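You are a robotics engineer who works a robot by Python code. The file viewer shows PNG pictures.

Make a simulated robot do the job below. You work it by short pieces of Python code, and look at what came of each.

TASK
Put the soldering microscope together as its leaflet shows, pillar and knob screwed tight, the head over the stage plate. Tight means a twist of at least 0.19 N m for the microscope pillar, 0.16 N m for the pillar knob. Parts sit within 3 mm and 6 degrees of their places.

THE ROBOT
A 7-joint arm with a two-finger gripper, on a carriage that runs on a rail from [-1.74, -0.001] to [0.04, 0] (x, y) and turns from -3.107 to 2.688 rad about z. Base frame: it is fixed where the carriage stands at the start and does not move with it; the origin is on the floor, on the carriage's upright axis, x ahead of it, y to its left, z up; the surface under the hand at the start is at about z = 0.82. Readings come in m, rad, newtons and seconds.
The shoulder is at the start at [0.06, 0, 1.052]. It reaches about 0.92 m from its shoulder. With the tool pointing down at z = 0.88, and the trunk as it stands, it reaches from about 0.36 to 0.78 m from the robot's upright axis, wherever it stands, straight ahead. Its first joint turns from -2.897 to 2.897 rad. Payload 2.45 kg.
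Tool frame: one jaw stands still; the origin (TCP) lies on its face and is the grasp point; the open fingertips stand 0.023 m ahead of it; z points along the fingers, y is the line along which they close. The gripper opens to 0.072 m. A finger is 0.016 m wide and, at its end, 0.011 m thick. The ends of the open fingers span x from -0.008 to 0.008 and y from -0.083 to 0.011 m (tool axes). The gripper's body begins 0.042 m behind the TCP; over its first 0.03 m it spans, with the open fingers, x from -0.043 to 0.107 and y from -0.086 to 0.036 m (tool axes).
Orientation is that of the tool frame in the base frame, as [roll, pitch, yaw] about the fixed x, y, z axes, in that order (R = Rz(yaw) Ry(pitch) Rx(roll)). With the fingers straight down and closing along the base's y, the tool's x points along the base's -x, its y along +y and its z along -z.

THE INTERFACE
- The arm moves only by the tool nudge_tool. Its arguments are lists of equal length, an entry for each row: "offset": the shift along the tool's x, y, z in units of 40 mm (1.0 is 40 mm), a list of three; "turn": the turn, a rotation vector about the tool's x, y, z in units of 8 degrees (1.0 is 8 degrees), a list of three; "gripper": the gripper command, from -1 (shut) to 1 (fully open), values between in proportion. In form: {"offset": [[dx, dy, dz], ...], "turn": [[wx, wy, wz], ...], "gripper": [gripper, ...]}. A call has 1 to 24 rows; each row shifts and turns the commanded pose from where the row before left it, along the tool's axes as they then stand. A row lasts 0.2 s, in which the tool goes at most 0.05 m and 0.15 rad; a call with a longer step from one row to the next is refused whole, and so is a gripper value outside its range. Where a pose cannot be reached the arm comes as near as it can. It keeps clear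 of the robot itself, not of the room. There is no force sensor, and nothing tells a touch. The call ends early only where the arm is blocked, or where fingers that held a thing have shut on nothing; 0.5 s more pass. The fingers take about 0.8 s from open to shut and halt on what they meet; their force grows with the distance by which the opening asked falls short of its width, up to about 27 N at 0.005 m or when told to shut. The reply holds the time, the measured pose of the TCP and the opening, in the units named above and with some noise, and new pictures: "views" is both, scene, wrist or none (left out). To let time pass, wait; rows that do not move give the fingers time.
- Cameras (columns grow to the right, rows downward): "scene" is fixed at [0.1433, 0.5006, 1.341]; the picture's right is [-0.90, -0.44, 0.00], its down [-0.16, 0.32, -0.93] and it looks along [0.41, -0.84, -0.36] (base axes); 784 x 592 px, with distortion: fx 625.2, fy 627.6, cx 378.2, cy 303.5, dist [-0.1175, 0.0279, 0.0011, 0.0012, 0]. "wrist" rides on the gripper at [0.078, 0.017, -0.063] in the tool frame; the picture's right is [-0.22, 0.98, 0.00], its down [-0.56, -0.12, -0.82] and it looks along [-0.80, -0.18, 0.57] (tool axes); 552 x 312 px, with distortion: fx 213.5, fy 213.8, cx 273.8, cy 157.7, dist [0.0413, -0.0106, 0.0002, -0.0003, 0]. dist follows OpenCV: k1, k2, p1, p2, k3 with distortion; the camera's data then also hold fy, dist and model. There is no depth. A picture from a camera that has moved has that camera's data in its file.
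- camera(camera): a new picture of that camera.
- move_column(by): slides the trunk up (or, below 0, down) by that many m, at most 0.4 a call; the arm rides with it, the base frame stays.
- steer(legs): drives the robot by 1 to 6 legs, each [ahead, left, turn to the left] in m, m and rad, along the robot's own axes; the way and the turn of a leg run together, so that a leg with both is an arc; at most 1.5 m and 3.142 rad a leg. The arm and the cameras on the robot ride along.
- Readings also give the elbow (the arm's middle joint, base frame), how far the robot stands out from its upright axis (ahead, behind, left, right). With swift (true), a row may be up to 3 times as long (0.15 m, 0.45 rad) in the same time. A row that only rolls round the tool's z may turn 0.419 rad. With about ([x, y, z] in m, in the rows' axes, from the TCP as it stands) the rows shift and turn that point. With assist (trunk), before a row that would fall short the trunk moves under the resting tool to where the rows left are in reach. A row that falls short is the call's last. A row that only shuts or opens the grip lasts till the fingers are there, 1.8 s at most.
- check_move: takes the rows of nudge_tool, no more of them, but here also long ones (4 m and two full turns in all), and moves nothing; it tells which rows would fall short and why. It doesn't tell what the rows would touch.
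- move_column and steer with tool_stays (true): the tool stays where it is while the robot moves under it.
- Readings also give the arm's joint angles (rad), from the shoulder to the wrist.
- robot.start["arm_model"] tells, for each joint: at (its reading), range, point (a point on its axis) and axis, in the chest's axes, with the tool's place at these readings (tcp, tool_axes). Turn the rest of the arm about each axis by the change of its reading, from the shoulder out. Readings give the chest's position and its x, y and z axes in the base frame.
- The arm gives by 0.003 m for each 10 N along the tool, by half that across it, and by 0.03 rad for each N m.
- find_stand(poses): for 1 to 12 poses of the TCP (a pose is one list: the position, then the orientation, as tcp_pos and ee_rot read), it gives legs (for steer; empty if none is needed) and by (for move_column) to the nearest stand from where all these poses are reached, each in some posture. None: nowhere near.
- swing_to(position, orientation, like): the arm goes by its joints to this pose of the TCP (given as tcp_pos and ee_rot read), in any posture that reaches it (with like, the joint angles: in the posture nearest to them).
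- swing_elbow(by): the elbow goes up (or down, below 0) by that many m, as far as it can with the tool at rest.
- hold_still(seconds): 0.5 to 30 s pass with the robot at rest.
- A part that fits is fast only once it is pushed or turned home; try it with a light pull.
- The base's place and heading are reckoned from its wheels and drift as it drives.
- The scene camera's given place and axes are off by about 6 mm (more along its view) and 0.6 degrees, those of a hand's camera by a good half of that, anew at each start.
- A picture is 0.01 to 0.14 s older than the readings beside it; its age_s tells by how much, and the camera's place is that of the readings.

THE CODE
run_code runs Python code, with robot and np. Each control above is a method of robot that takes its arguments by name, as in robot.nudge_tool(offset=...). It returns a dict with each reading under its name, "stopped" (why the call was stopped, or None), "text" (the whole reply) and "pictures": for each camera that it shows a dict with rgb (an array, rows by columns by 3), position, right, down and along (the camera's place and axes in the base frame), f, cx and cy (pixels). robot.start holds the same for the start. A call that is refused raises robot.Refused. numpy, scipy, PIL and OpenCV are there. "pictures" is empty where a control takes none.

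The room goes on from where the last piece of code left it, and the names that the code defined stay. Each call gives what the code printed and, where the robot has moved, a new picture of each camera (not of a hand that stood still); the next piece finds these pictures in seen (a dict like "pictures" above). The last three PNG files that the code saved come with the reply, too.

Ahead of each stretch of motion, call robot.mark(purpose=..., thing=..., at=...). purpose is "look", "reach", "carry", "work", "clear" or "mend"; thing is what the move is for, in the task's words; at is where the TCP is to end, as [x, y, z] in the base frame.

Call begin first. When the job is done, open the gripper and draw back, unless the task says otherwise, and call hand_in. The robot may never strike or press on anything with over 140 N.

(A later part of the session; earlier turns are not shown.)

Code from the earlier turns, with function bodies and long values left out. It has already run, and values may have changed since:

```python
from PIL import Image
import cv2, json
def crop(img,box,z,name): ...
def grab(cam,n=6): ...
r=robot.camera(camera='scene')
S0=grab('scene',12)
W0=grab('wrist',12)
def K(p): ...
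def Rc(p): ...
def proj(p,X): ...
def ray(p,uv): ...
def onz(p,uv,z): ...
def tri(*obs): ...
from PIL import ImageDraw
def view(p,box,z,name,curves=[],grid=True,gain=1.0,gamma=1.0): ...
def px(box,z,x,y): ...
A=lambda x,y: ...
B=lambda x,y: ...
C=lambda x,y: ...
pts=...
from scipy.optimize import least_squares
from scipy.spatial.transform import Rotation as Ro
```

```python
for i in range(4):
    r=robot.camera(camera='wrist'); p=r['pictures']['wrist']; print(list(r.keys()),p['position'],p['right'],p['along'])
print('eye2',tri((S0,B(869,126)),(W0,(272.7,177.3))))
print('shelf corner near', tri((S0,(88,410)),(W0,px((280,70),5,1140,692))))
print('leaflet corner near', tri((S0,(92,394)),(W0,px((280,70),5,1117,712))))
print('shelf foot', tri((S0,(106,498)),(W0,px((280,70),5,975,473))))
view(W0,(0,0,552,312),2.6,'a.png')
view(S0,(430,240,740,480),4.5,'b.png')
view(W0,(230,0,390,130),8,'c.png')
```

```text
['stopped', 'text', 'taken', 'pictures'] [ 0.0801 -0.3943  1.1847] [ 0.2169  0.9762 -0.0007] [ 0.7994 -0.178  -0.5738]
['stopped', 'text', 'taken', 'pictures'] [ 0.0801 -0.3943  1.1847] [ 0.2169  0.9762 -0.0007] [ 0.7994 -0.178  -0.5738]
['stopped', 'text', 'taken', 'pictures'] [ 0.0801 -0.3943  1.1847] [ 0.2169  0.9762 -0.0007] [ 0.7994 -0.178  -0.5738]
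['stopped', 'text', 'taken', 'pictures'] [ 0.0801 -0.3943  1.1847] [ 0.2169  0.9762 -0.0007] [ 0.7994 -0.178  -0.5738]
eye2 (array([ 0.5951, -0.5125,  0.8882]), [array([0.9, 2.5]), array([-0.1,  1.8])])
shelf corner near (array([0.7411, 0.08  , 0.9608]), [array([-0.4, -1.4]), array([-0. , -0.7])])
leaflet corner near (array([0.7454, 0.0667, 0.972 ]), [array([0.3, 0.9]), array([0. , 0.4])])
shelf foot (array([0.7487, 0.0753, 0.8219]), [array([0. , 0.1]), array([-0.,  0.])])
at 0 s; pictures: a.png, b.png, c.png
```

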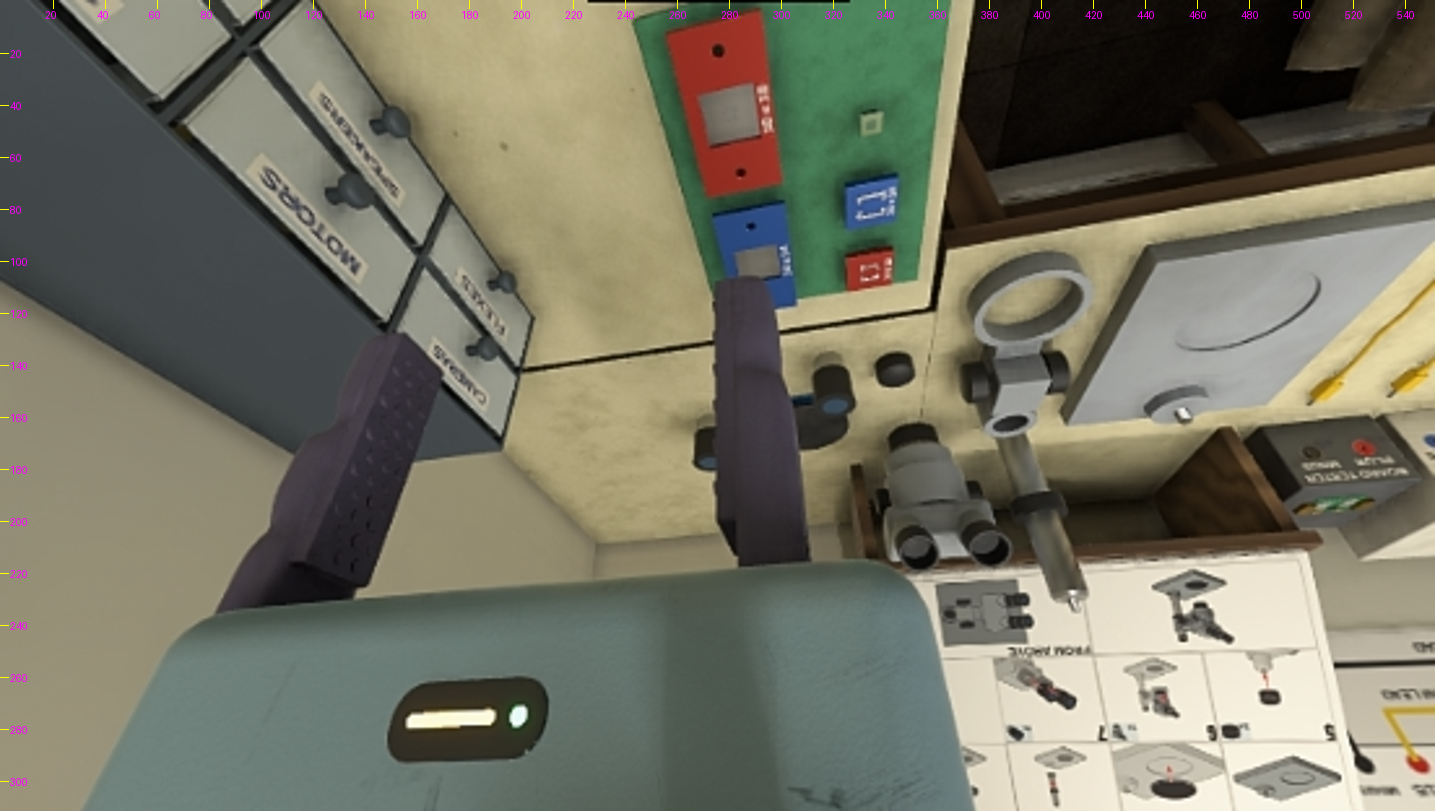

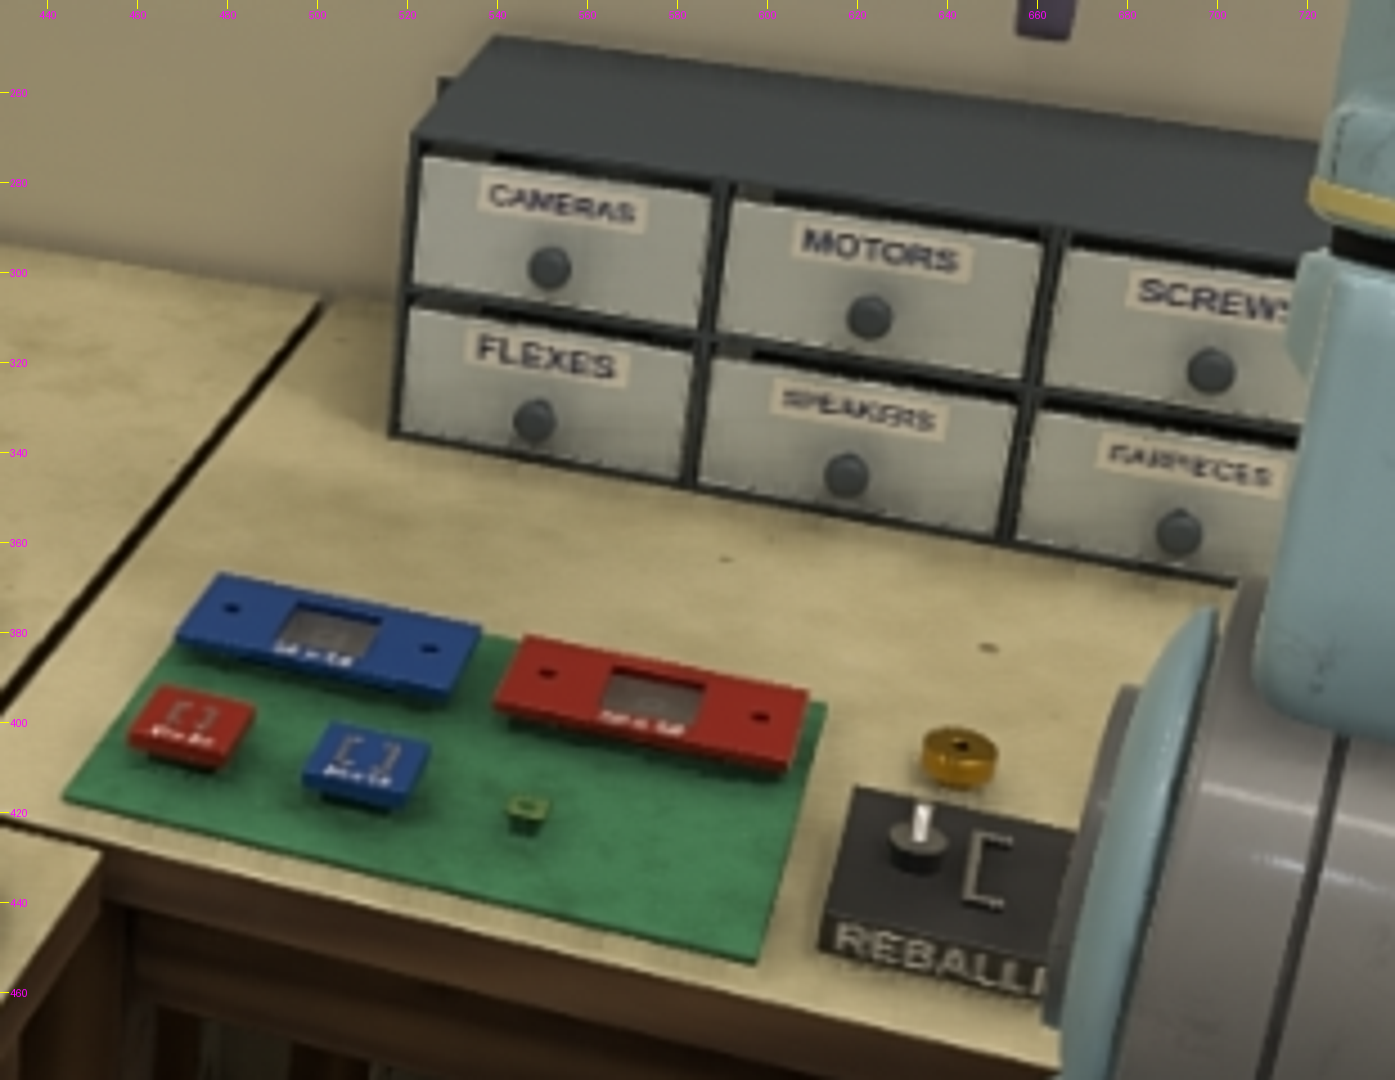

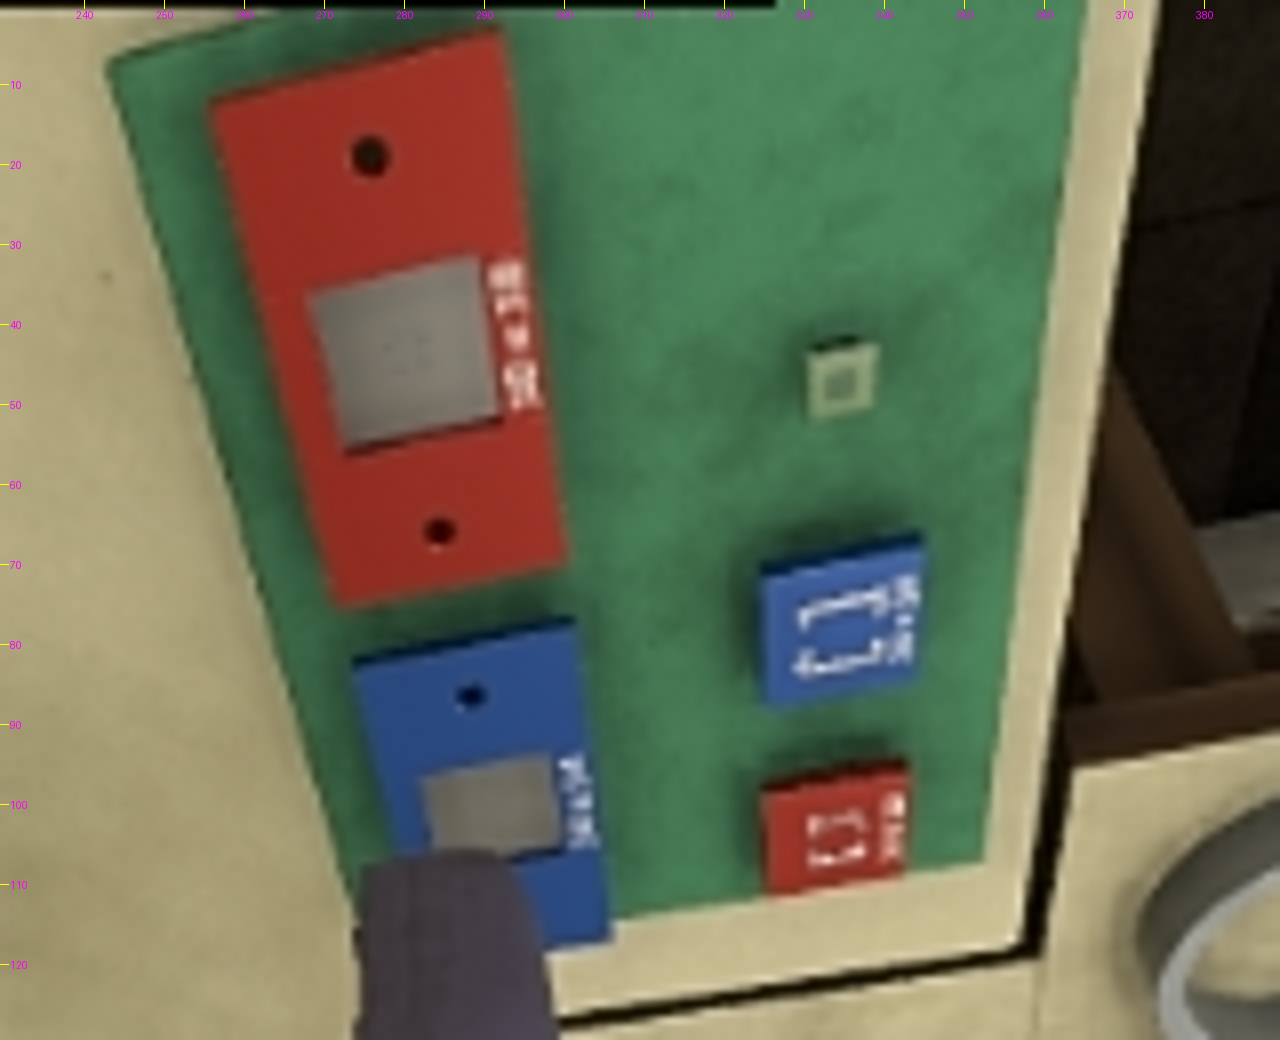

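```python
D=lambda x,y:px((430,240),4.5,x,y); E=lambda x,y:px((230,0),8,x,y); F=lambda x,y:px((0,0),2.6,x,y)
G=lambda x,y:px((145,410),5.5,x,y); H=lambda x,y:px((400,65),9,x,y)
S0['cam']='s'; W0['cam']='w'
P={}; PRI={}
def par(n,v,s=None):
    P[n]=np.array(v,float)
    if s is not None: PRI[n]=(np.array(v,float),s)
par('s_r',[0,0,0],np.radians(.45)); par('s_t',[0,0,0],np.array([.004,.004,.008]))
par('w_r',[0,0,0],np.radians(.3)); par('w_t',[0,0,0],np.array([.0025,.0025,.004]))
def cal(p,Q=None):
    Q=P if Q is None else Q
    R=p.get('_R'); 
    if R is None: R=p['_R']=Rc(p)
    c=p['cam']; R2=Ro.from_rotvec(Q[c+'_r']).as_matrix()@R
    q=dict(p); q['position']=p['position']+R.T@Q[c+'_t']; q['right'],q['down'],q['along']=R2; q['_R']=R2
    return q
def Rc(p):
    if '_R' in p: return p['_R']
    M=np.array([p['right'],p['down'],p['along']]); u,_,v=np.linalg.svd(M); return u@v
OBS=[]  # (name,pic,fn,uv,sigma)
par('zt',0.82,0.004)
def pt(name,obs,z=None,s=.4):
    X,_=tri(*[(cal(p),uv) for p,uv in obs])
    if z is None: par(name,X); fn=lambda Q,n=name:Q[n]
    else: par(name,X[:2]); fn=lambda Q,n=name,z=z:np.r_[Q[n],z(Q)]
    for p,uv in obs: OBS.append((name,p,fn,np.array(uv),s))
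par('hst',0.012);par('hmat',0.002,.001)
zs=lambda Q:Q['zt']+Q['hst']; z0=lambda Q:Q['zt']; zm=lambda Q:Q['zt']+Q['hmat']
pt('h1',[(S0,D(759,717)),(W0,E(370,157))],zs,.25)
pt('h2',[(S0,D(547,673)),(W0,E(439,531))],zs,.25)
pt('h3',[(S0,D(429,649)),(W0,E(471,696))],zs,.25)
pt('m1',[(S0,D(827,703)),(W0,E(104,66))],zm)
pt('m2',[(S0,D(62,797)),(W0,E(982,862))],zm)
pt('sp1',[(S0,D(726,559.5)),(W0,F(503,146))],z0,.3)
pt('tc',[(S0,D(102,852)),(W0,E(1072,768))],z0)
pt('k1',[(S0,D(549,268)),(W0,F(480,350))],None,1.)
pt('k2',[(S0,D(534,421)),(W0,F(505,283))],None,1.)
pt('k3',[(S0,D(869,317)),(W0,F(358,189))],None,1.)
pt('k4',[(S0,D(846,476)),(W0,F(396,122))],None,1.)
for k in ['pillar stud top','eye1 top']: pt(k,[(S0,pts[k][0]),(W0,pts[k][1])])
par('htube',.17);par('hbr',.055)
for k in ['tube L(+y)','tube R']: pt(k,[(S0,pts[k][0]),(W0,pts[k][1])],lambda Q:Q['zt']+Q['htube'],.3)
for k in ['bore','blk corner','blk corner2']: pt(k,[(S0,pts[k][0]),(W0,pts[k][1])],lambda Q:Q['zt']+Q['hbr'],.3)
# base model: origin at stud
par('b',[.642,-.035]);par('ba',0.);par('bxf',-.21);par('bxb',.028);par('bw',.092);par('bh',.02);par('hstud',.042)
def Rz(a): c,s=np.cos(a),np.sin(a); return np.array([[c,-s,0],[s,c,0],[0,0,1.]])
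def bpt(Q,x,y,z): return np.r_[Q['b'],Q['zt']]+Rz(Q['ba'])@np.array([x,y,z],float)
def ob(n,p,fn,uv,s=.35): OBS.append((n,p,fn,np.array(uv),s))
ob('bc',S0,lambda Q:bpt(Q,Q['bxb'],-Q['bw'],Q['bh']),G(553,82))
ob('bc',S0,lambda Q:bpt(Q,Q['bxb'],Q['bw'],Q['bh']),G(52,487))
ob('bc',S0,lambda Q:bpt(Q,Q['bxb'],Q['bw'],0),G(64,556))
ob('bc',S0,lambda Q:bpt(Q,Q['bxf'],Q['bw'],Q['bh']),G(950,841))
ob('bc',S0,lambda Q:bpt(Q,Q['bxf'],Q['bw'],0),G(953,921))
ob('bc',S0,lambda Q:bpt(Q,Q['bxf'],-Q['bw'],Q['bh']),G(1358,320))
ob('bc',S0,lambda Q:bpt(Q,Q['bxf'],-Q['bw'],0),G(1358,387))
ob('bc',W0,lambda Q:bpt(Q,Q['bxb'],-Q['bw'],Q['bh']),H(96,888))
ob('bc',W0,lambda Q:bpt(Q,Q['bxb'],-Q['bw'],0),H(70,845))
ob('bc',W0,lambda Q:bpt(Q,Q['bxf'],-Q['bw'],Q['bh']),H(410,322))
ob('bc',W0,lambda Q:bpt(Q,Q['bxf'],-Q['bw'],0),H(368,266))
ob('bc',W0,lambda Q:bpt(Q,Q['bxb'],Q['bw'],Q['bh']),H(778,819))
ob('st',S0,lambda Q:bpt(Q,0,0,Q['hstud']),G(405,209),.5)
ob('st',W0,lambda Q:bpt(Q,0,0,Q['hstud']),H(506,872),.5)
T0=np.array([.158,-.414,1.1223])
ob('tip',S0,lambda Q:T0+[0,.009,-.023],px((620,130),8,333,948),.7)
EDG=[] # (name,pic,fn->Nx3,uv,normal,sigma)
def solve(free=None,verbose=True,obs=None,edg=None):
    obs=OBS if obs is None else obs; edg=EDG if edg is None else edg
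    names=list(P) if free is None else free
    sz=[P[n].size for n in names]; ix=np.cumsum([0]+sz)
    def un(x):
        Q=dict(P)
        for n,a,b in zip(names,ix,ix[1:]): Q[n]=x[a:b].reshape(P[n].shape)
        return Q
    def res(x,sep=False):
        Q=un(x); out=[]; cc={}
        def c(p):
            if id(p) not in cc: cc[id(p)]=cal(p,Q)
            return cc[id(p)]
        for n,p,fn,uv,s in obs: out.append((proj(c(p),fn(Q))[0]-uv)/s)
        for n,p,fn,uv,nr,s in edg: out.append(((proj(c(p),fn(Q))-uv)*nr).sum(1)/s)
        if sep: return out
        for n,(v,s) in PRI.items():
            if n in names: out.append(np.ravel((Q[n]-v)/s))
        return np.concatenate(out)
    x0=np.concatenate([P[n].ravel() for n in names])
    r=least_squares(res,x0,loss='soft_l1',f_scale=1.5,x_scale='jac',max_nfev=25)
    P.update(un(r.x)); 
    sd=np.sqrt(np.diag(np.linalg.pinv(r.jac.T@r.jac,rcond=1e-14)))
    global SD,RES; SD=un(sd); RES=res(r.x,True)
    if verbose: print('cost',r.cost,'n',len(r.fun))
def show(*ns):
    for n in ns: print(n,P[n].round(4),'+-',SD[n].round(4))
solve(); show(*P)
for o,r in zip(OBS,RES):
    if np.abs(r).max()>1.5: print(o[0],o[1]['cam'],r)
# finger and body geometry in the tool frame
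Rt=np.diag([-1.,1,-1]); w=cal(W0)
def tool_hit(uv,ax,val):
    o=Rt.T@(w['position']-T0); d=Rt.T@ray(w,uv); return o+d*(val-o[ax])/d[ax]
print('cam in tool',Rt.T@(w['position']-T0))
for uv in [F(860,560),F(915,590),F(215,615),F(165,650)]: print(tool_hit(uv,2,-.042))
for uv in [F(735,278),F(768,282),F(779,365),F(810,560),F(405,333),F(372,340),F(300,570)]: print(tool_hit(uv,0,.008))
```

```text
cost 19.778982382261923 n 116
s_r [ 0.0094  0.003  -0.0052] +- [0.0021 0.0039 0.0022]
s_t [-0.0034  0.0002  0.0072] +- [0.0039 0.0021 0.0075]
w_r [ 0.0005 -0.0043  0.0021] +- [0.0034 0.0041 0.003 ]
w_t [-0.001   0.0008 -0.0105] +- [0.0025 0.0017 0.0018]
zt 0.8223 +- 0.0027
hst 0.0174 +- 0.0006
hmat 0.0028 +- 0.0007
h1 [ 0.2147 -0.4214] +- [0.0012 0.0029]
h2 [ 0.29   -0.4216] +- [0.0016 0.003 ]
h3 [ 0.3336 -0.4214] +- [0.0019 0.0031]
m1 [ 0.1953 -0.4679] +- [0.0013 0.0031]
m2 [ 0.4281 -0.2923] +- [0.0026 0.0034]
sp1 [ 0.2479 -0.5786] +- [0.0016 0.0037]
tc [ 0.4048 -0.2702] +- [0.0024 0.0034]
k1 [ 0.3399 -0.6276  0.917 ] +- [0.0031 0.0051 0.0032]
k2 [ 0.3385 -0.6226  0.8487] +- [0.003  0.0052 0.0037]
k3 [ 0.2082 -0.6182  0.9197] +- [0.0021 0.0049 0.0033]
k4 [ 0.2087 -0.621   0.849 ] +- [0.0021 0.0049 0.0038]
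pillar stud top [ 0.6687 -0.177   1.0407] +- [0.0043 0.0042 0.0015]
eye1 top [ 0.5233 -0.3707  0.8796] +- [0.0033 0.0035 0.0024]
htube 0.171 +- 0.0016
hbr 0.0533 +- 0.0007
tube L(+y) [ 0.6243 -0.2455] +- [0.0039 0.0038]
tube R [ 0.6245 -0.3097] +- [0.004  0.0037]
bore [ 0.5972 -0.2003] +- [0.0038 0.0039]
blk corner [ 0.528  -0.1793] +- [0.0032 0.0038]
blk corner2 [ 0.528  -0.2211] +- [0.0032 0.0037]
b [ 0.642 -0.024] +- [0.0043 0.0047]
ba -0.0001 +- 0.0042
bxf -0.2072 +- 0.002
bxb 0.0293 +- 0.001
bw 0.0937 +- 0.0008
bh 0.0202 +- 0.0005
hstud 0.0461 +- 0.001
tube R w [0.1188 1.7506]
blk corner2 w [1.1421 1.5553]
bc w [-0.1166 -2.055 ]
cam in tool [ 0.086   0.0205 -0.0691]
[ 0.0095  0.0244 -0.042 ]
[-0.0054  0.0326 -0.042 ]
[ 0.0078 -0.0822 -0.042 ]
[-0.0104 -0.114  -0.042 ]
[0.008  0.0082 0.0199]
[0.008  0.0149 0.0171]
[ 0.008   0.0157 -0.0048]
[ 0.008   0.0176 -0.041 ]
[ 0.008  -0.0687  0.0194]
[ 0.008  -0.0769  0.0188]
[ 0.008  -0.0689 -0.0355]
at 0 s; pictures: none, as the robot has not moved
```

```python
from scipy.spatial.transform import Slerp
from scipy.interpolate import PchipInterpolator
rad=np.radians
def Rx(a): c,s=np.cos(a),np.sin(a); return np.array([[1,0,0],[0,c,-s],[0,s,c]])
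def Ry(a): c,s=np.cos(a),np.sin(a); return np.array([[c,0,s],[0,1,0],[-s,0,c]])
RD=np.diag([-1.,1,-1])
def Rdown(yaw): return Rz(rad(yaw))@RD     # yaw 0: camera towards the robot, fixed jaw on +y
def Rpinch(az,pitch): return Rz(rad(az))@Ry(-rad(90-pitch))@Rdown(90)
AM=robot.start['arm_model']
def fk(q,chest=(0,0,1.052)):
    R=np.eye(3);t=np.zeros(3);pts=[]
    for i in range(7):
        a=np.array(AM['axis'][i]);a=a/np.linalg.norm(a);p=np.array(AM['point'][i]);pts.append(R@p+t+chest)
        Ri=Ro.from_rotvec(a*(q[i]-AM['at'][i])).as_matrix(); t=t+R@(p-Ri@p); R=R@Ri
    return R@np.array(AM['tcp'])+t+chest,R@np.array(AM['tool_axes']).T,np.array(pts)
CMD=[np.array([.1575,-.4135,1.122]),RD.copy(),1.0]
def gw(w): return float(np.clip(w/0.072*2-1,-1,1))
def rows(poses,start=None):
    p,R=(CMD[0],CMD[1]) if start is None else start[:2]; o=[];t=[];g=[]
    for p2,R2,g2 in poses:
        o.append((R.T@(np.array(p2)-p)/.04).tolist()); t.append((Ro.from_matrix(R.T@R2).as_rotvec()/rad(8)).tolist()); g.append(float(g2)); p,R=np.array(p2),R2
    return dict(offset=o,turn=t,gripper=g)
def path(wps,v=.035,w=.12,start=None,blend=.03,ease=True,n=None):
    """smooth rows through waypoints (p,R,g); None keeps the value. corners are rounded"""
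    cur=list(CMD if start is None else start); L=[cur]
    for x in wps:
        x=list(x)+[None]*(3-len(x)); cur=[cur[i] if x[i] is None else x[i] for i in range(3)]; cur[0]=np.array(cur[0],float); L.append(cur)
    d=[max(np.linalg.norm(b[0]-a[0])/v,Ro.from_matrix(a[1].T@b[1]).magnitude()/w,1e-3) for a,b in zip(L,L[1:])]
    s=np.r_[0,np.cumsum(d)]; N=n or int(np.ceil(s[-1]+(1 if ease else 0)))
    wt=np.ones(N)
    if ease and N>2: wt[0]=wt[-1]=.5
    u=np.minimum(np.cumsum(wt)/wt.sum()*s[-1],s[-1])
    Pp=np.array([a[0] for a in L]); lin=lambda x:np.array([np.interp(x,s,Pp[:,k]) for k in range(3)])
    def pos(x):
        for i in range(1,len(s)-1):
            b=min(blend/v,d[i-1]/2,d[i]/2)
            if abs(x-s[i])<b:
                t=(x-s[i]+b)/(2*b); return (1-t)**2*lin(s[i]-b)+2*t*(1-t)*Pp[i]+t*t*lin(s[i]+b)
        return lin(x)
    sl=Slerp(s,Ro.from_matrix([a[1] for a in L]))
    return [(pos(x),sl(x).as_matrix(),np.interp(x,s,[a[2] for a in L])) for x in u]
LOG=[]
def run(poses,quiet=False,**kw):
    global LAST
    for i in range(0,len(poses),24):
        ch=poses[i:i+24]; r=robot.nudge_tool(**rows(ch),**kw); CMD[:]=[np.array(ch[-1][0],float),ch[-1][1],ch[-1][2]]; LAST=r
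        LOG.append((list(CMD),r))
        if r['stopped'] or 'short' in r['text']: print('!!',r['text']); return r
    if not quiet: rep(r)
    return r
def rep(r):
    Rm=Ro.from_euler('xyz',r['ee_rot']).as_matrix()
    print('t',r['clock'],'cmd',CMD[0],'meas-cmd mm',(1000*(np.array(r['tcp_pos'])-CMD[0])).round(1),'rot deg',np.degrees(Ro.from_matrix(Rm@CMD[1].T).as_rotvec()).round(2),'open',r['opening'],'q',r['joint angles'],'elbow',r['elbow'],'chest z',r['chest position'][2])
def chk(poses):
    if len(poses)>24: poses=[poses[int(i)] for i in np.linspace(0,len(poses)-1,24)]
    print(robot.check_move(**rows(poses))['text'])
print(Rpinch(20,25))
pa=path([([.53,-.456,.862],Rpinch(20,25),gw(.03))]); print(len(pa)); chk(pa)
for k in [5,7,9,11]: print(pa[k][0],pa[k][1][:,2],pa[k][1]@np.array([-.8,-.18,.57]))
```

```text
[[ 0.342  -0.3971  0.8517]
 [-0.9397 -0.1445  0.31  ]
 [-0.     -0.9063 -0.4226]]
19
every row is in reach
[ 0.2713 -0.4265  1.0426] [ 0.3618 -0.1322 -0.9228] [ 0.9424  0.184  -0.2746]
[ 0.3127 -0.4312  1.0137] [ 0.4928 -0.1267 -0.8609] [ 0.9207  0.3398 -0.185 ]
[ 0.3541 -0.4359  0.9848] [ 0.6119 -0.0919 -0.7856] [ 0.8602  0.4945 -0.1134]
[ 0.3955 -0.4407  0.9559] [ 0.7123 -0.0298 -0.7013] [ 0.7642  0.6397 -0.0638]
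at 0 s; pictures: scene, wrist
```

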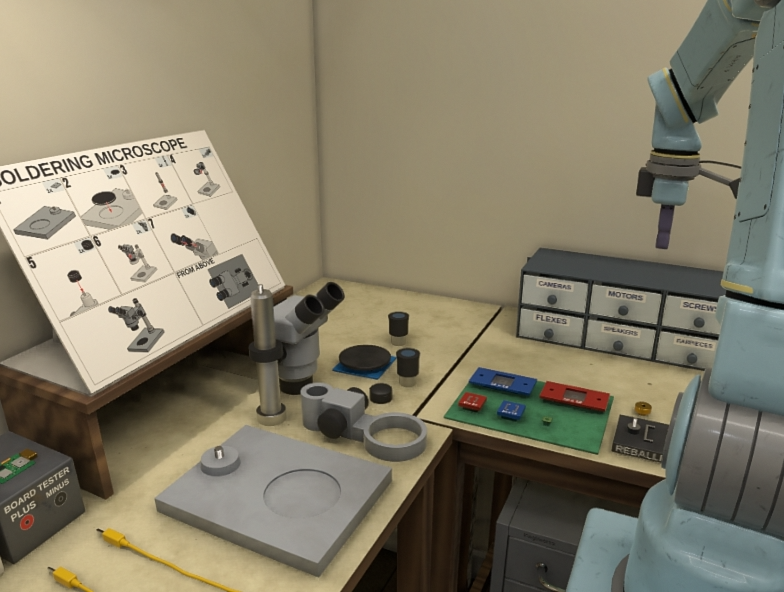

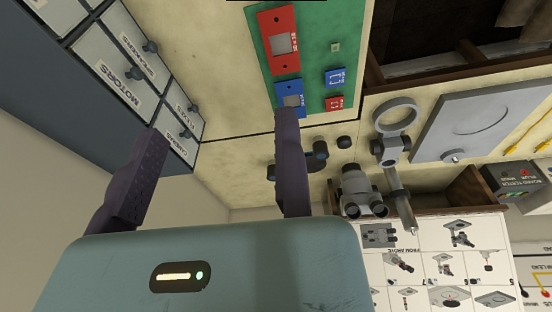

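```python
PICS={'W0':W0,'S0':S0}
def snap(n,k=6):
    s=grab('scene',k); s['cam']='s'; w=grab('wrist',k); w['cam']='w'
    for p in (s,w): p['cmd']=list(CMD); p['rd']={a:b for a,b in LAST.items() if a!='pictures'}
    PICS['S%s'%n]=s; PICS['W%s'%n]=w; globals()['S%s'%n]=s; globals()['W%s'%n]=w
    print('cam in cmd tool',CMD[1].T@(w['position']-CMD[0]), (Rc(w)@CMD[1])[2])
robot.mark(purpose='reach',thing='stage plate',at=[.565,-.443,.84])
r=run(pa[:11]); print(r['text']); snap(1)
view(W1,(0,0,552,312),2.6,'a.png')
```

```text
t 2.7 cmd [ 0.3748 -0.4383  0.9703] meas-cmd mm [-0.9 -0.8  1.6] rot deg [-0.25  0.25  0.1 ] open 0.048 q [1.798, 0.841, 0.939, 1.972, -0.134, 0.223, -2.208] elbow [0.0205, -0.3163, 1.3019] chest z 1.0516
clock: 2.7
tcp_pos: [0.3739, -0.4391, 0.9719]
ee_rot: [-2.463, 0.286, -2.007]
opening: 0.048
joint angles: [1.798, 0.841, 0.939, 1.972, -0.134, 0.223, -2.208]
elbow: [0.0205, -0.3163, 1.3019]
joints allow a turn about the tool's z of: [6.283, -1.745]
trunk travel left (down, up): [-0.535, 0.055]
robot x, y, heading: [0.002, 0.0025, 0.003]
stands out: [0.428, 1.95, 0.219, 0.521]
chest position: [0.0005, 0.0, 1.0516]
chest axes: [[1.0, 0.0, 0.0], [0.0, 1.0, -0.0003], [0.0, 0.0003, 1.0]]
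cam in cmd tool [ 0.0769  0.0165 -0.0643] [-0.798  -0.1721  0.5775]
at 3 s; pictures: scene, wrist, a.png
```

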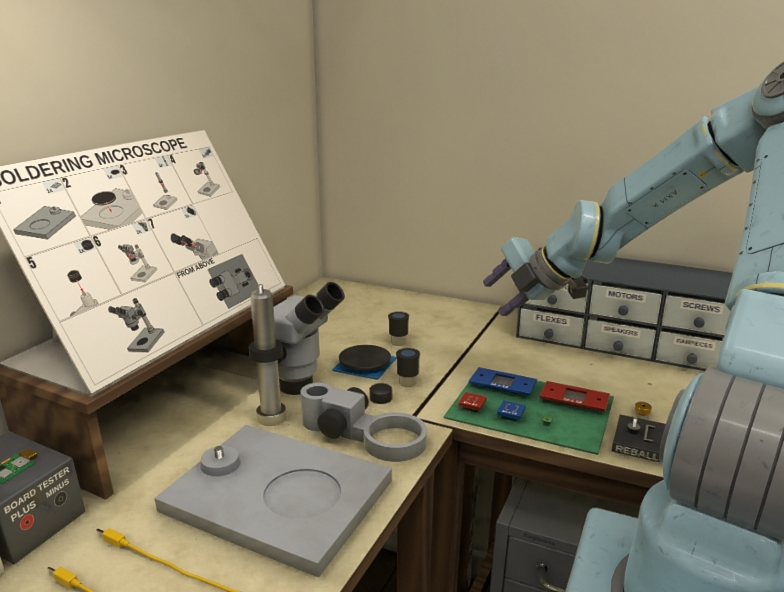

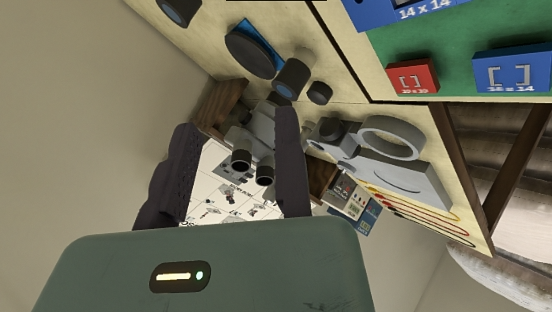

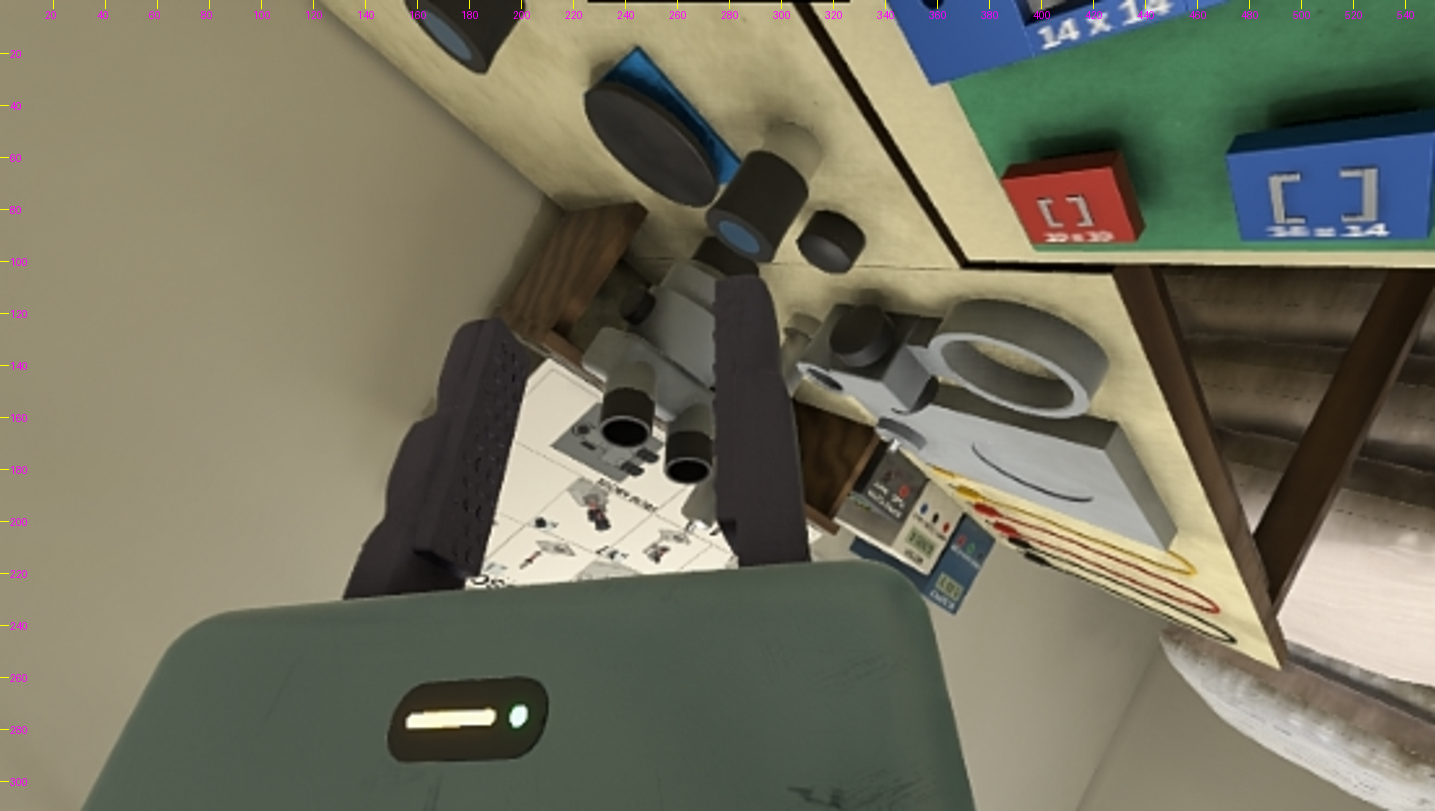

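```python
for rr,w in [(robot.start,W0),(LAST,W1)]:
    p,R,_=fk(rr['joint angles'],np.array(rr['chest position'])); Rm=Ro.from_euler('xyz',rr['ee_rot']).as_matrix()
    print('fk',p,'tcp',rr['tcp_pos'],np.degrees(Ro.from_matrix(Rm@R.T).as_rotvec()))
    print(' cam in fk',R.T@(w['position']-p),(Rc(w)@R)[2],(Rc(w)@R)[0]); print(' cam in rd',Rm.T@(w['position']-rr['tcp_pos']),(Rc(w)@Rm)[2],(Rc(w)@Rm)[0])
print(seen['wrist']['position'],W1['position'])
view(W1,(215,8,345,112),10,'a.png',gamma=.6)
view(W1,(215,90,460,225),6,'b.png',gamma=.8)
view(S1,(470,215,620,335),9,'c.png',gamma=.8)
```

```text
fk [ 0.1573 -0.4148  1.1219] tcp [0.1585, -0.4149, 1.1226] [-0.0294  0.0132  0.012 ]
 cam in fk [ 0.0772  0.0205 -0.0628] [-0.7992 -0.1783  0.574 ] [-0.2173  0.9761  0.0006]
 cam in rd [ 0.0784  0.0206 -0.0621] [-0.7993 -0.1782  0.5739] [-0.2175  0.9761  0.0001]
fk [ 0.3731 -0.4396  0.971 ] tcp [0.3739, -0.4391, 0.9719] [ 0.1538 -0.0045  0.0184]
 cam in fk [ 0.0755  0.0171 -0.0623] [-0.8003 -0.1777  0.5727] [-0.2166  0.9763  0.0001]
 cam in rd [ 0.0764  0.0178 -0.0622] [-0.7994 -0.1771  0.5741] [-0.2151  0.9766  0.0016]
[ 0.2905 -0.4927  0.9861] [ 0.2905 -0.4927  0.9861]
at 3 s; pictures: a.png, b.png, c.png
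```

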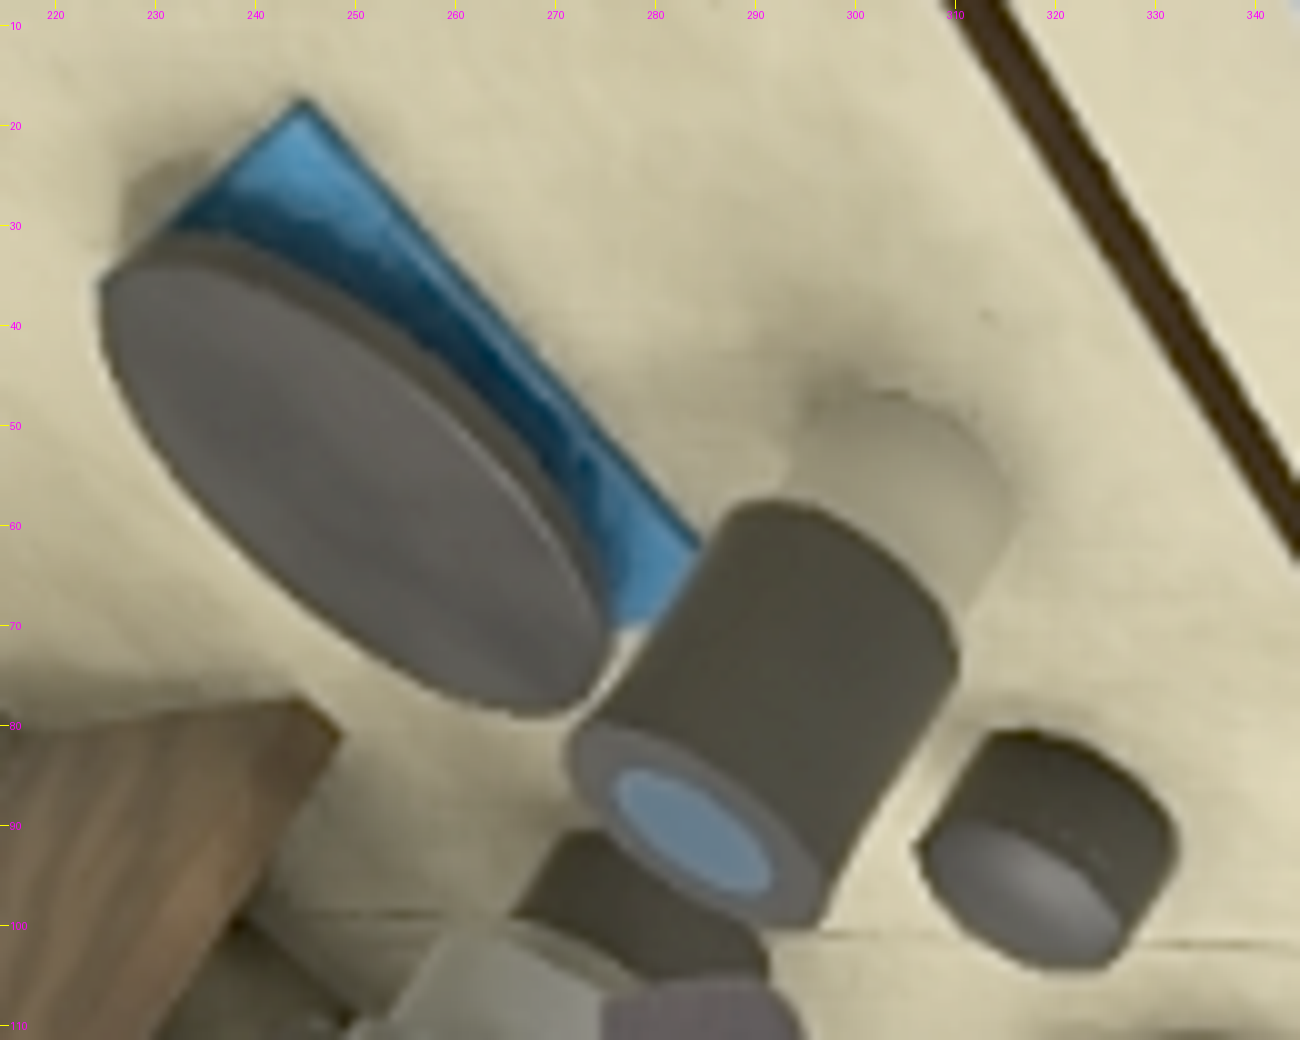

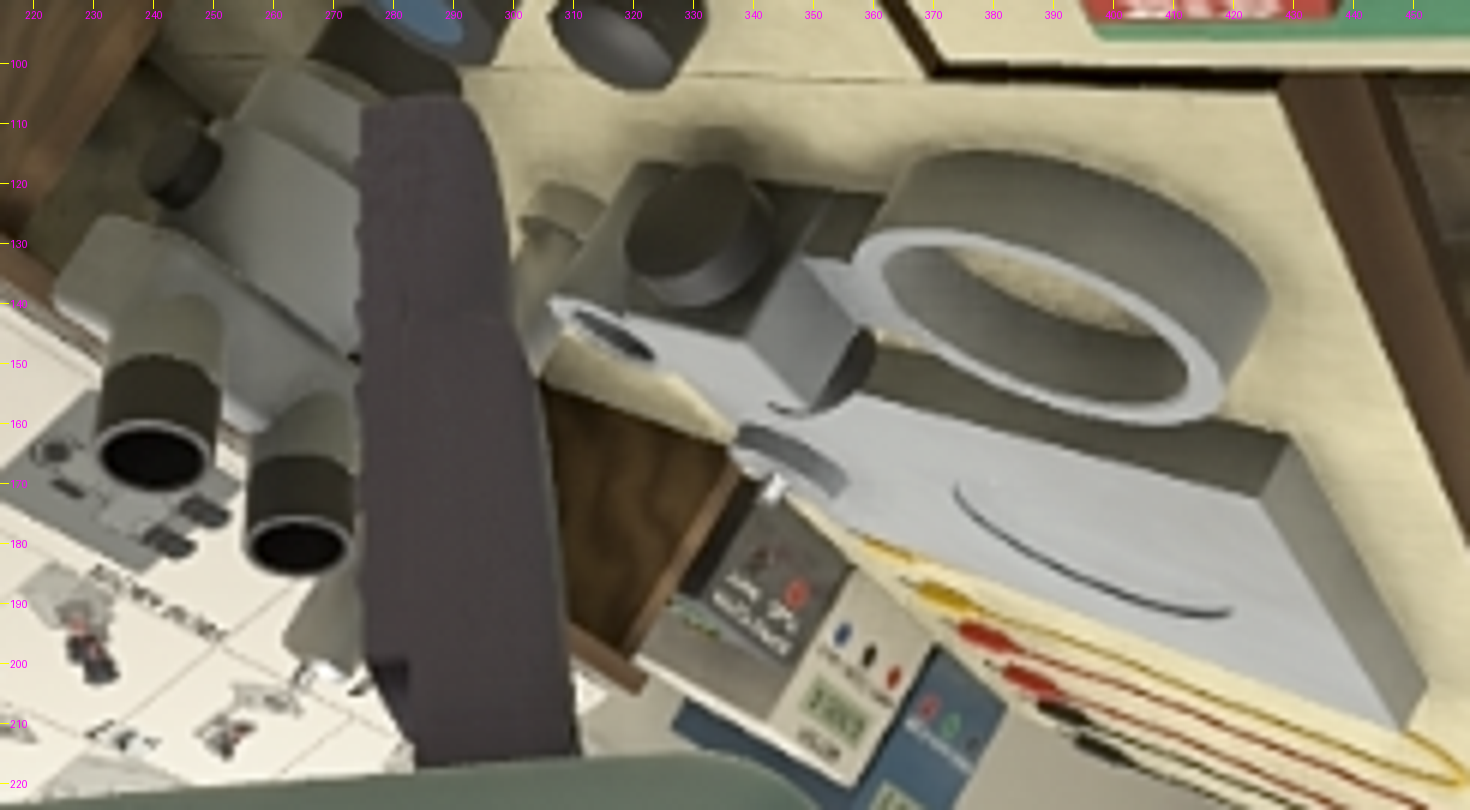

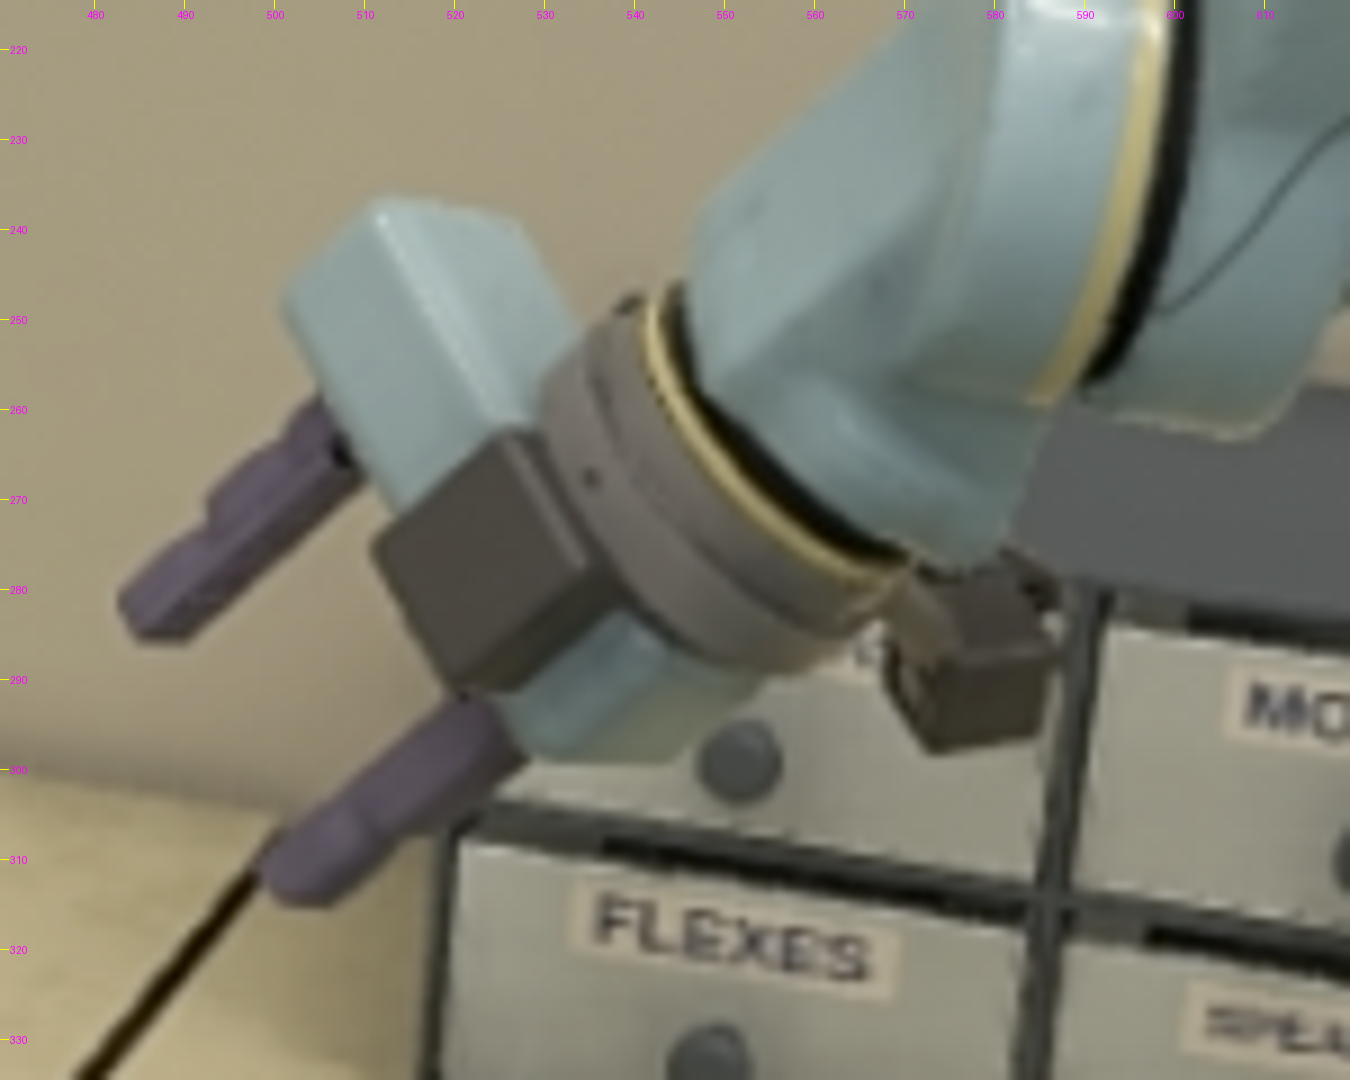

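```python
def toolpose(rd):
    p,R,_=fk(rd['joint angles'],np.array(rd['chest position'])); Rm=Ro.from_euler('xyz',rd['ee_rot']).as_matrix()
    return (p+np.array(rd['tcp_pos']))/2, Ro.from_matrix([R,Rm]).mean().as_matrix()
for p in (S0,W0): p['rd']={a:b for a,b in robot.start.items() if a!='pictures'}
par('w_w',[-.001,-.0028,0],.0007)   # constant base-frame offset between the camera's given place and the tool readings
def cal(p,Q=None):
    Q=P if Q is None else Q
    R=p.get('_R')
    if R is None: R=p['_R']=Rc(p)
    c=p['cam']; R2=Ro.from_rotvec(Q[c+'_r']).as_matrix()@R
    q=dict(p); q['position']=p['position']+R.T@Q[c+'_t']+(Q['w_w'] if c=='w' else 0); q['right'],q['down'],q['along']=R2; q['_R']=R2
    return q
I=lambda x,y:px((215,8),10,x,y); J=lambda x,y:px((215,90),6,x,y)
def addo(name,p,uv,s=.35):
    fn=[o[2] for o in OBS if o[0]==name][0]; ob(name,p,fn,uv,s)
addo('eye1 top',W1,I(694,830)); addo('tube L(+y)',W1,J(298,547)); addo('tube R',W1,J(154,456)); addo('bore',W1,J(612,334))
addo('blk corner',W1,J(806,411),.5); addo('blk corner2',W1,J(741,338),.5); addo('tc',W1,J(1277,92)); addo('m2',W1,J(1098,39))
ob('bc',W1,lambda Q:bpt(Q,Q['bxf'],-Q['bw'],Q['bh']),J(1258,498)); ob('bc',W1,lambda Q:bpt(Q,Q['bxf'],-Q['bw'],0),J(1291,434))
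ob('bc',W1,lambda Q:bpt(Q,Q['bxf'],Q['bw'],Q['bh']),J(1404,733)); ob('bc',W1,lambda Q:bpt(Q,Q['bxf'],Q['bw'],0),J(1428,687))
pt('blue2',[(S0,B(856,460)),(W1,I(303,95))],z0,.5)
pt('eye2 top',[(S0,B(869,126)),(W0,(272.7,177.3))],lambda Q:Q['eye1 top'][2],.5)
solve(); show(*P)
for o,r in zip(OBS,RES):
    if np.abs(r).max()>1.5: print(o[0],o[1]['cam'],r)
s=cal(S0)
def hgt(p,uv,xy,r=0):
    d=ray(p,uv); L=np.linalg.norm(np.array(xy[:2])-p['position'][:2])-r; return p['position'][2]+d[2]*L/np.linalg.norm(d[:2])-P['zt']
def radi(p,uv,xy):
    d=ray(p,uv)[:2]; d/=np.linalg.norm(d); v=np.array(xy[:2])-p['position'][:2]; return d[0]*v[1]-d[1]*v[0]
c=P['pillar stud top']
print('pillar r',[round(radi(s,A(*u),c),4) for u in [(128,220),(305,215),(195,1000),(362,1000),(110,630),(385,610),(168,1125),(405,1105)]])
print('pillar h',[round(hgt(s,A(*u[:2]),c,u[2]),4) for u in [(217,233,.015),(243,640,.015),(255,741,.023),(288,1167,.021),(290,1246,.021),(207,193,.003)]])
c=P['eye1 top']
print('eye r',[round(radi(s,B(*u),c),4) for u in [(850,425),(1039,425),(856,560),(1031,560),(873,650),(1010,650),(887,425)]])
print('eye h',[round(hgt(s,B(*u[:2]),c,u[2]),4) for u in [(943,616,.017),(943,695,.013)]])
print('knob',tri((s,B(727,710)),(cal(W1),I(1022,894))),'plate',tri((s,B(600,450)),(cal(W1),I(352,490))),'ring',tri((s,B(843,1041)),(cal(W1),J(1037,326))))
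```

```text
cost 30.35423475721473 n 151
s_r [ 0.011   0.0028 -0.0058] +- [0.0019 0.0033 0.0013]
s_t [-0.0026 -0.0019  0.0102] +- [0.0026 0.0018 0.0042]
w_r [-0.001  -0.0051 -0.001 ] +- [0.0027 0.0026 0.0019]
w_t [ 0.0003  0.0013 -0.0076] +- [0.0011 0.0014 0.0013]
zt 0.8226 +- 0.0015
hst 0.0173 +- 0.0005
hmat 0.0031 +- 0.0005
h1 [ 0.2151 -0.4224] +- [0.0009 0.0011]
h2 [ 0.2902 -0.4227] +- [0.001  0.0011]
h3 [ 0.3336 -0.4225] +- [0.0011 0.0011]
m1 [ 0.1957 -0.4684] +- [0.001  0.0012]
m2 [ 0.428  -0.2935] +- [0.0011 0.0013]
sp1 [ 0.2479 -0.5786] +- [0.0012 0.0013]
tc [ 0.4036 -0.2728] +- [0.0011 0.0014]
k1 [ 0.3396 -0.6279  0.9166] +- [0.0025 0.0033 0.0027]
k2 [ 0.3382 -0.6227  0.8486] +- [0.0025 0.0034 0.0031]
k3 [ 0.2082 -0.6179  0.9197] +- [0.0019 0.0031 0.0028]
k4 [ 0.2088 -0.6207  0.8492] +- [0.0018 0.0031 0.0031]
pillar stud top [ 0.669  -0.1799  1.0404] +- [0.002  0.0019 0.0011]
eye1 top [ 0.5231 -0.3724  0.8792] +- [0.0017 0.0012 0.0014]
htube 0.1705 +- 0.0009
hbr 0.053 +- 0.0005
tube L(+y) [ 0.6244 -0.2481] +- [0.0018 0.0016]
tube R [ 0.6243 -0.3119] +- [0.0019 0.0015]
bore [ 0.5974 -0.2026] +- [0.0016 0.0017]
blk corner [ 0.5283 -0.1817] +- [0.0013 0.0017]
blk corner2 [ 0.5282 -0.2235] +- [0.0014 0.0016]
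b [ 0.6422 -0.0265] +- [0.0018 0.0024]
ba -0.0005 +- 0.0031
bxf -0.2071 +- 0.0014
bxb 0.0293 +- 0.001
bw 0.0935 +- 0.0004
bh 0.0201 +- 0.0004
hstud 0.046 +- 0.0009
w_w [-0.0013 -0.0028  0.    ] +- [0.0007 0.0007 0.0007]
blue2 [ 0.5791 -0.4499] +- [0.0023 0.0012]
eye2 top [ 0.6042 -0.5136] +- [0.0024 0.0018]
tc s [ 3.032  -1.3326]
tube R w [0.5579 2.4949]
blk corner2 w [0.7194 1.9065]
bc w [-0.2274 -1.7947]
blue2 s [-0.6192  1.9888]
pillar r [np.float64(-0.015), np.float64(0.0164), np.float64(-0.0155), np.float64(0.016), np.float64(-0.0248), np.float64(0.0258), np.float64(-0.0228), np.float64(0.0227)]
pillar h [np.float64(0.2021), np.float64(0.1232), np.float64(0.1067), np.float64(0.0159), np.float64(-0.0014), np.float64(0.2053)]
eye r [np.float64(-0.0197), np.float64(0.0198), np.float64(-0.0183), np.float64(0.0187), np.float64(-0.0145), np.float64(0.0146), np.float64(-0.0119)]
eye h [np.float64(0.0211), np.float64(0.0002)]
knob (array([ 0.5422, -0.3082,  0.8392]), [array([0.2, 0.3]), array([-0.4,  0.2])]) plate (array([ 0.6213, -0.4051,  0.8377]), [array([0.1, 0.3]), array([-0.3,  0.2])]) ring (array([ 0.4666, -0.201 ,  0.844 ]), [array([0.4, 0.6]), array([-0.7,  0.2])])
at 3 s; pictures: none, as the robot has not moved
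```

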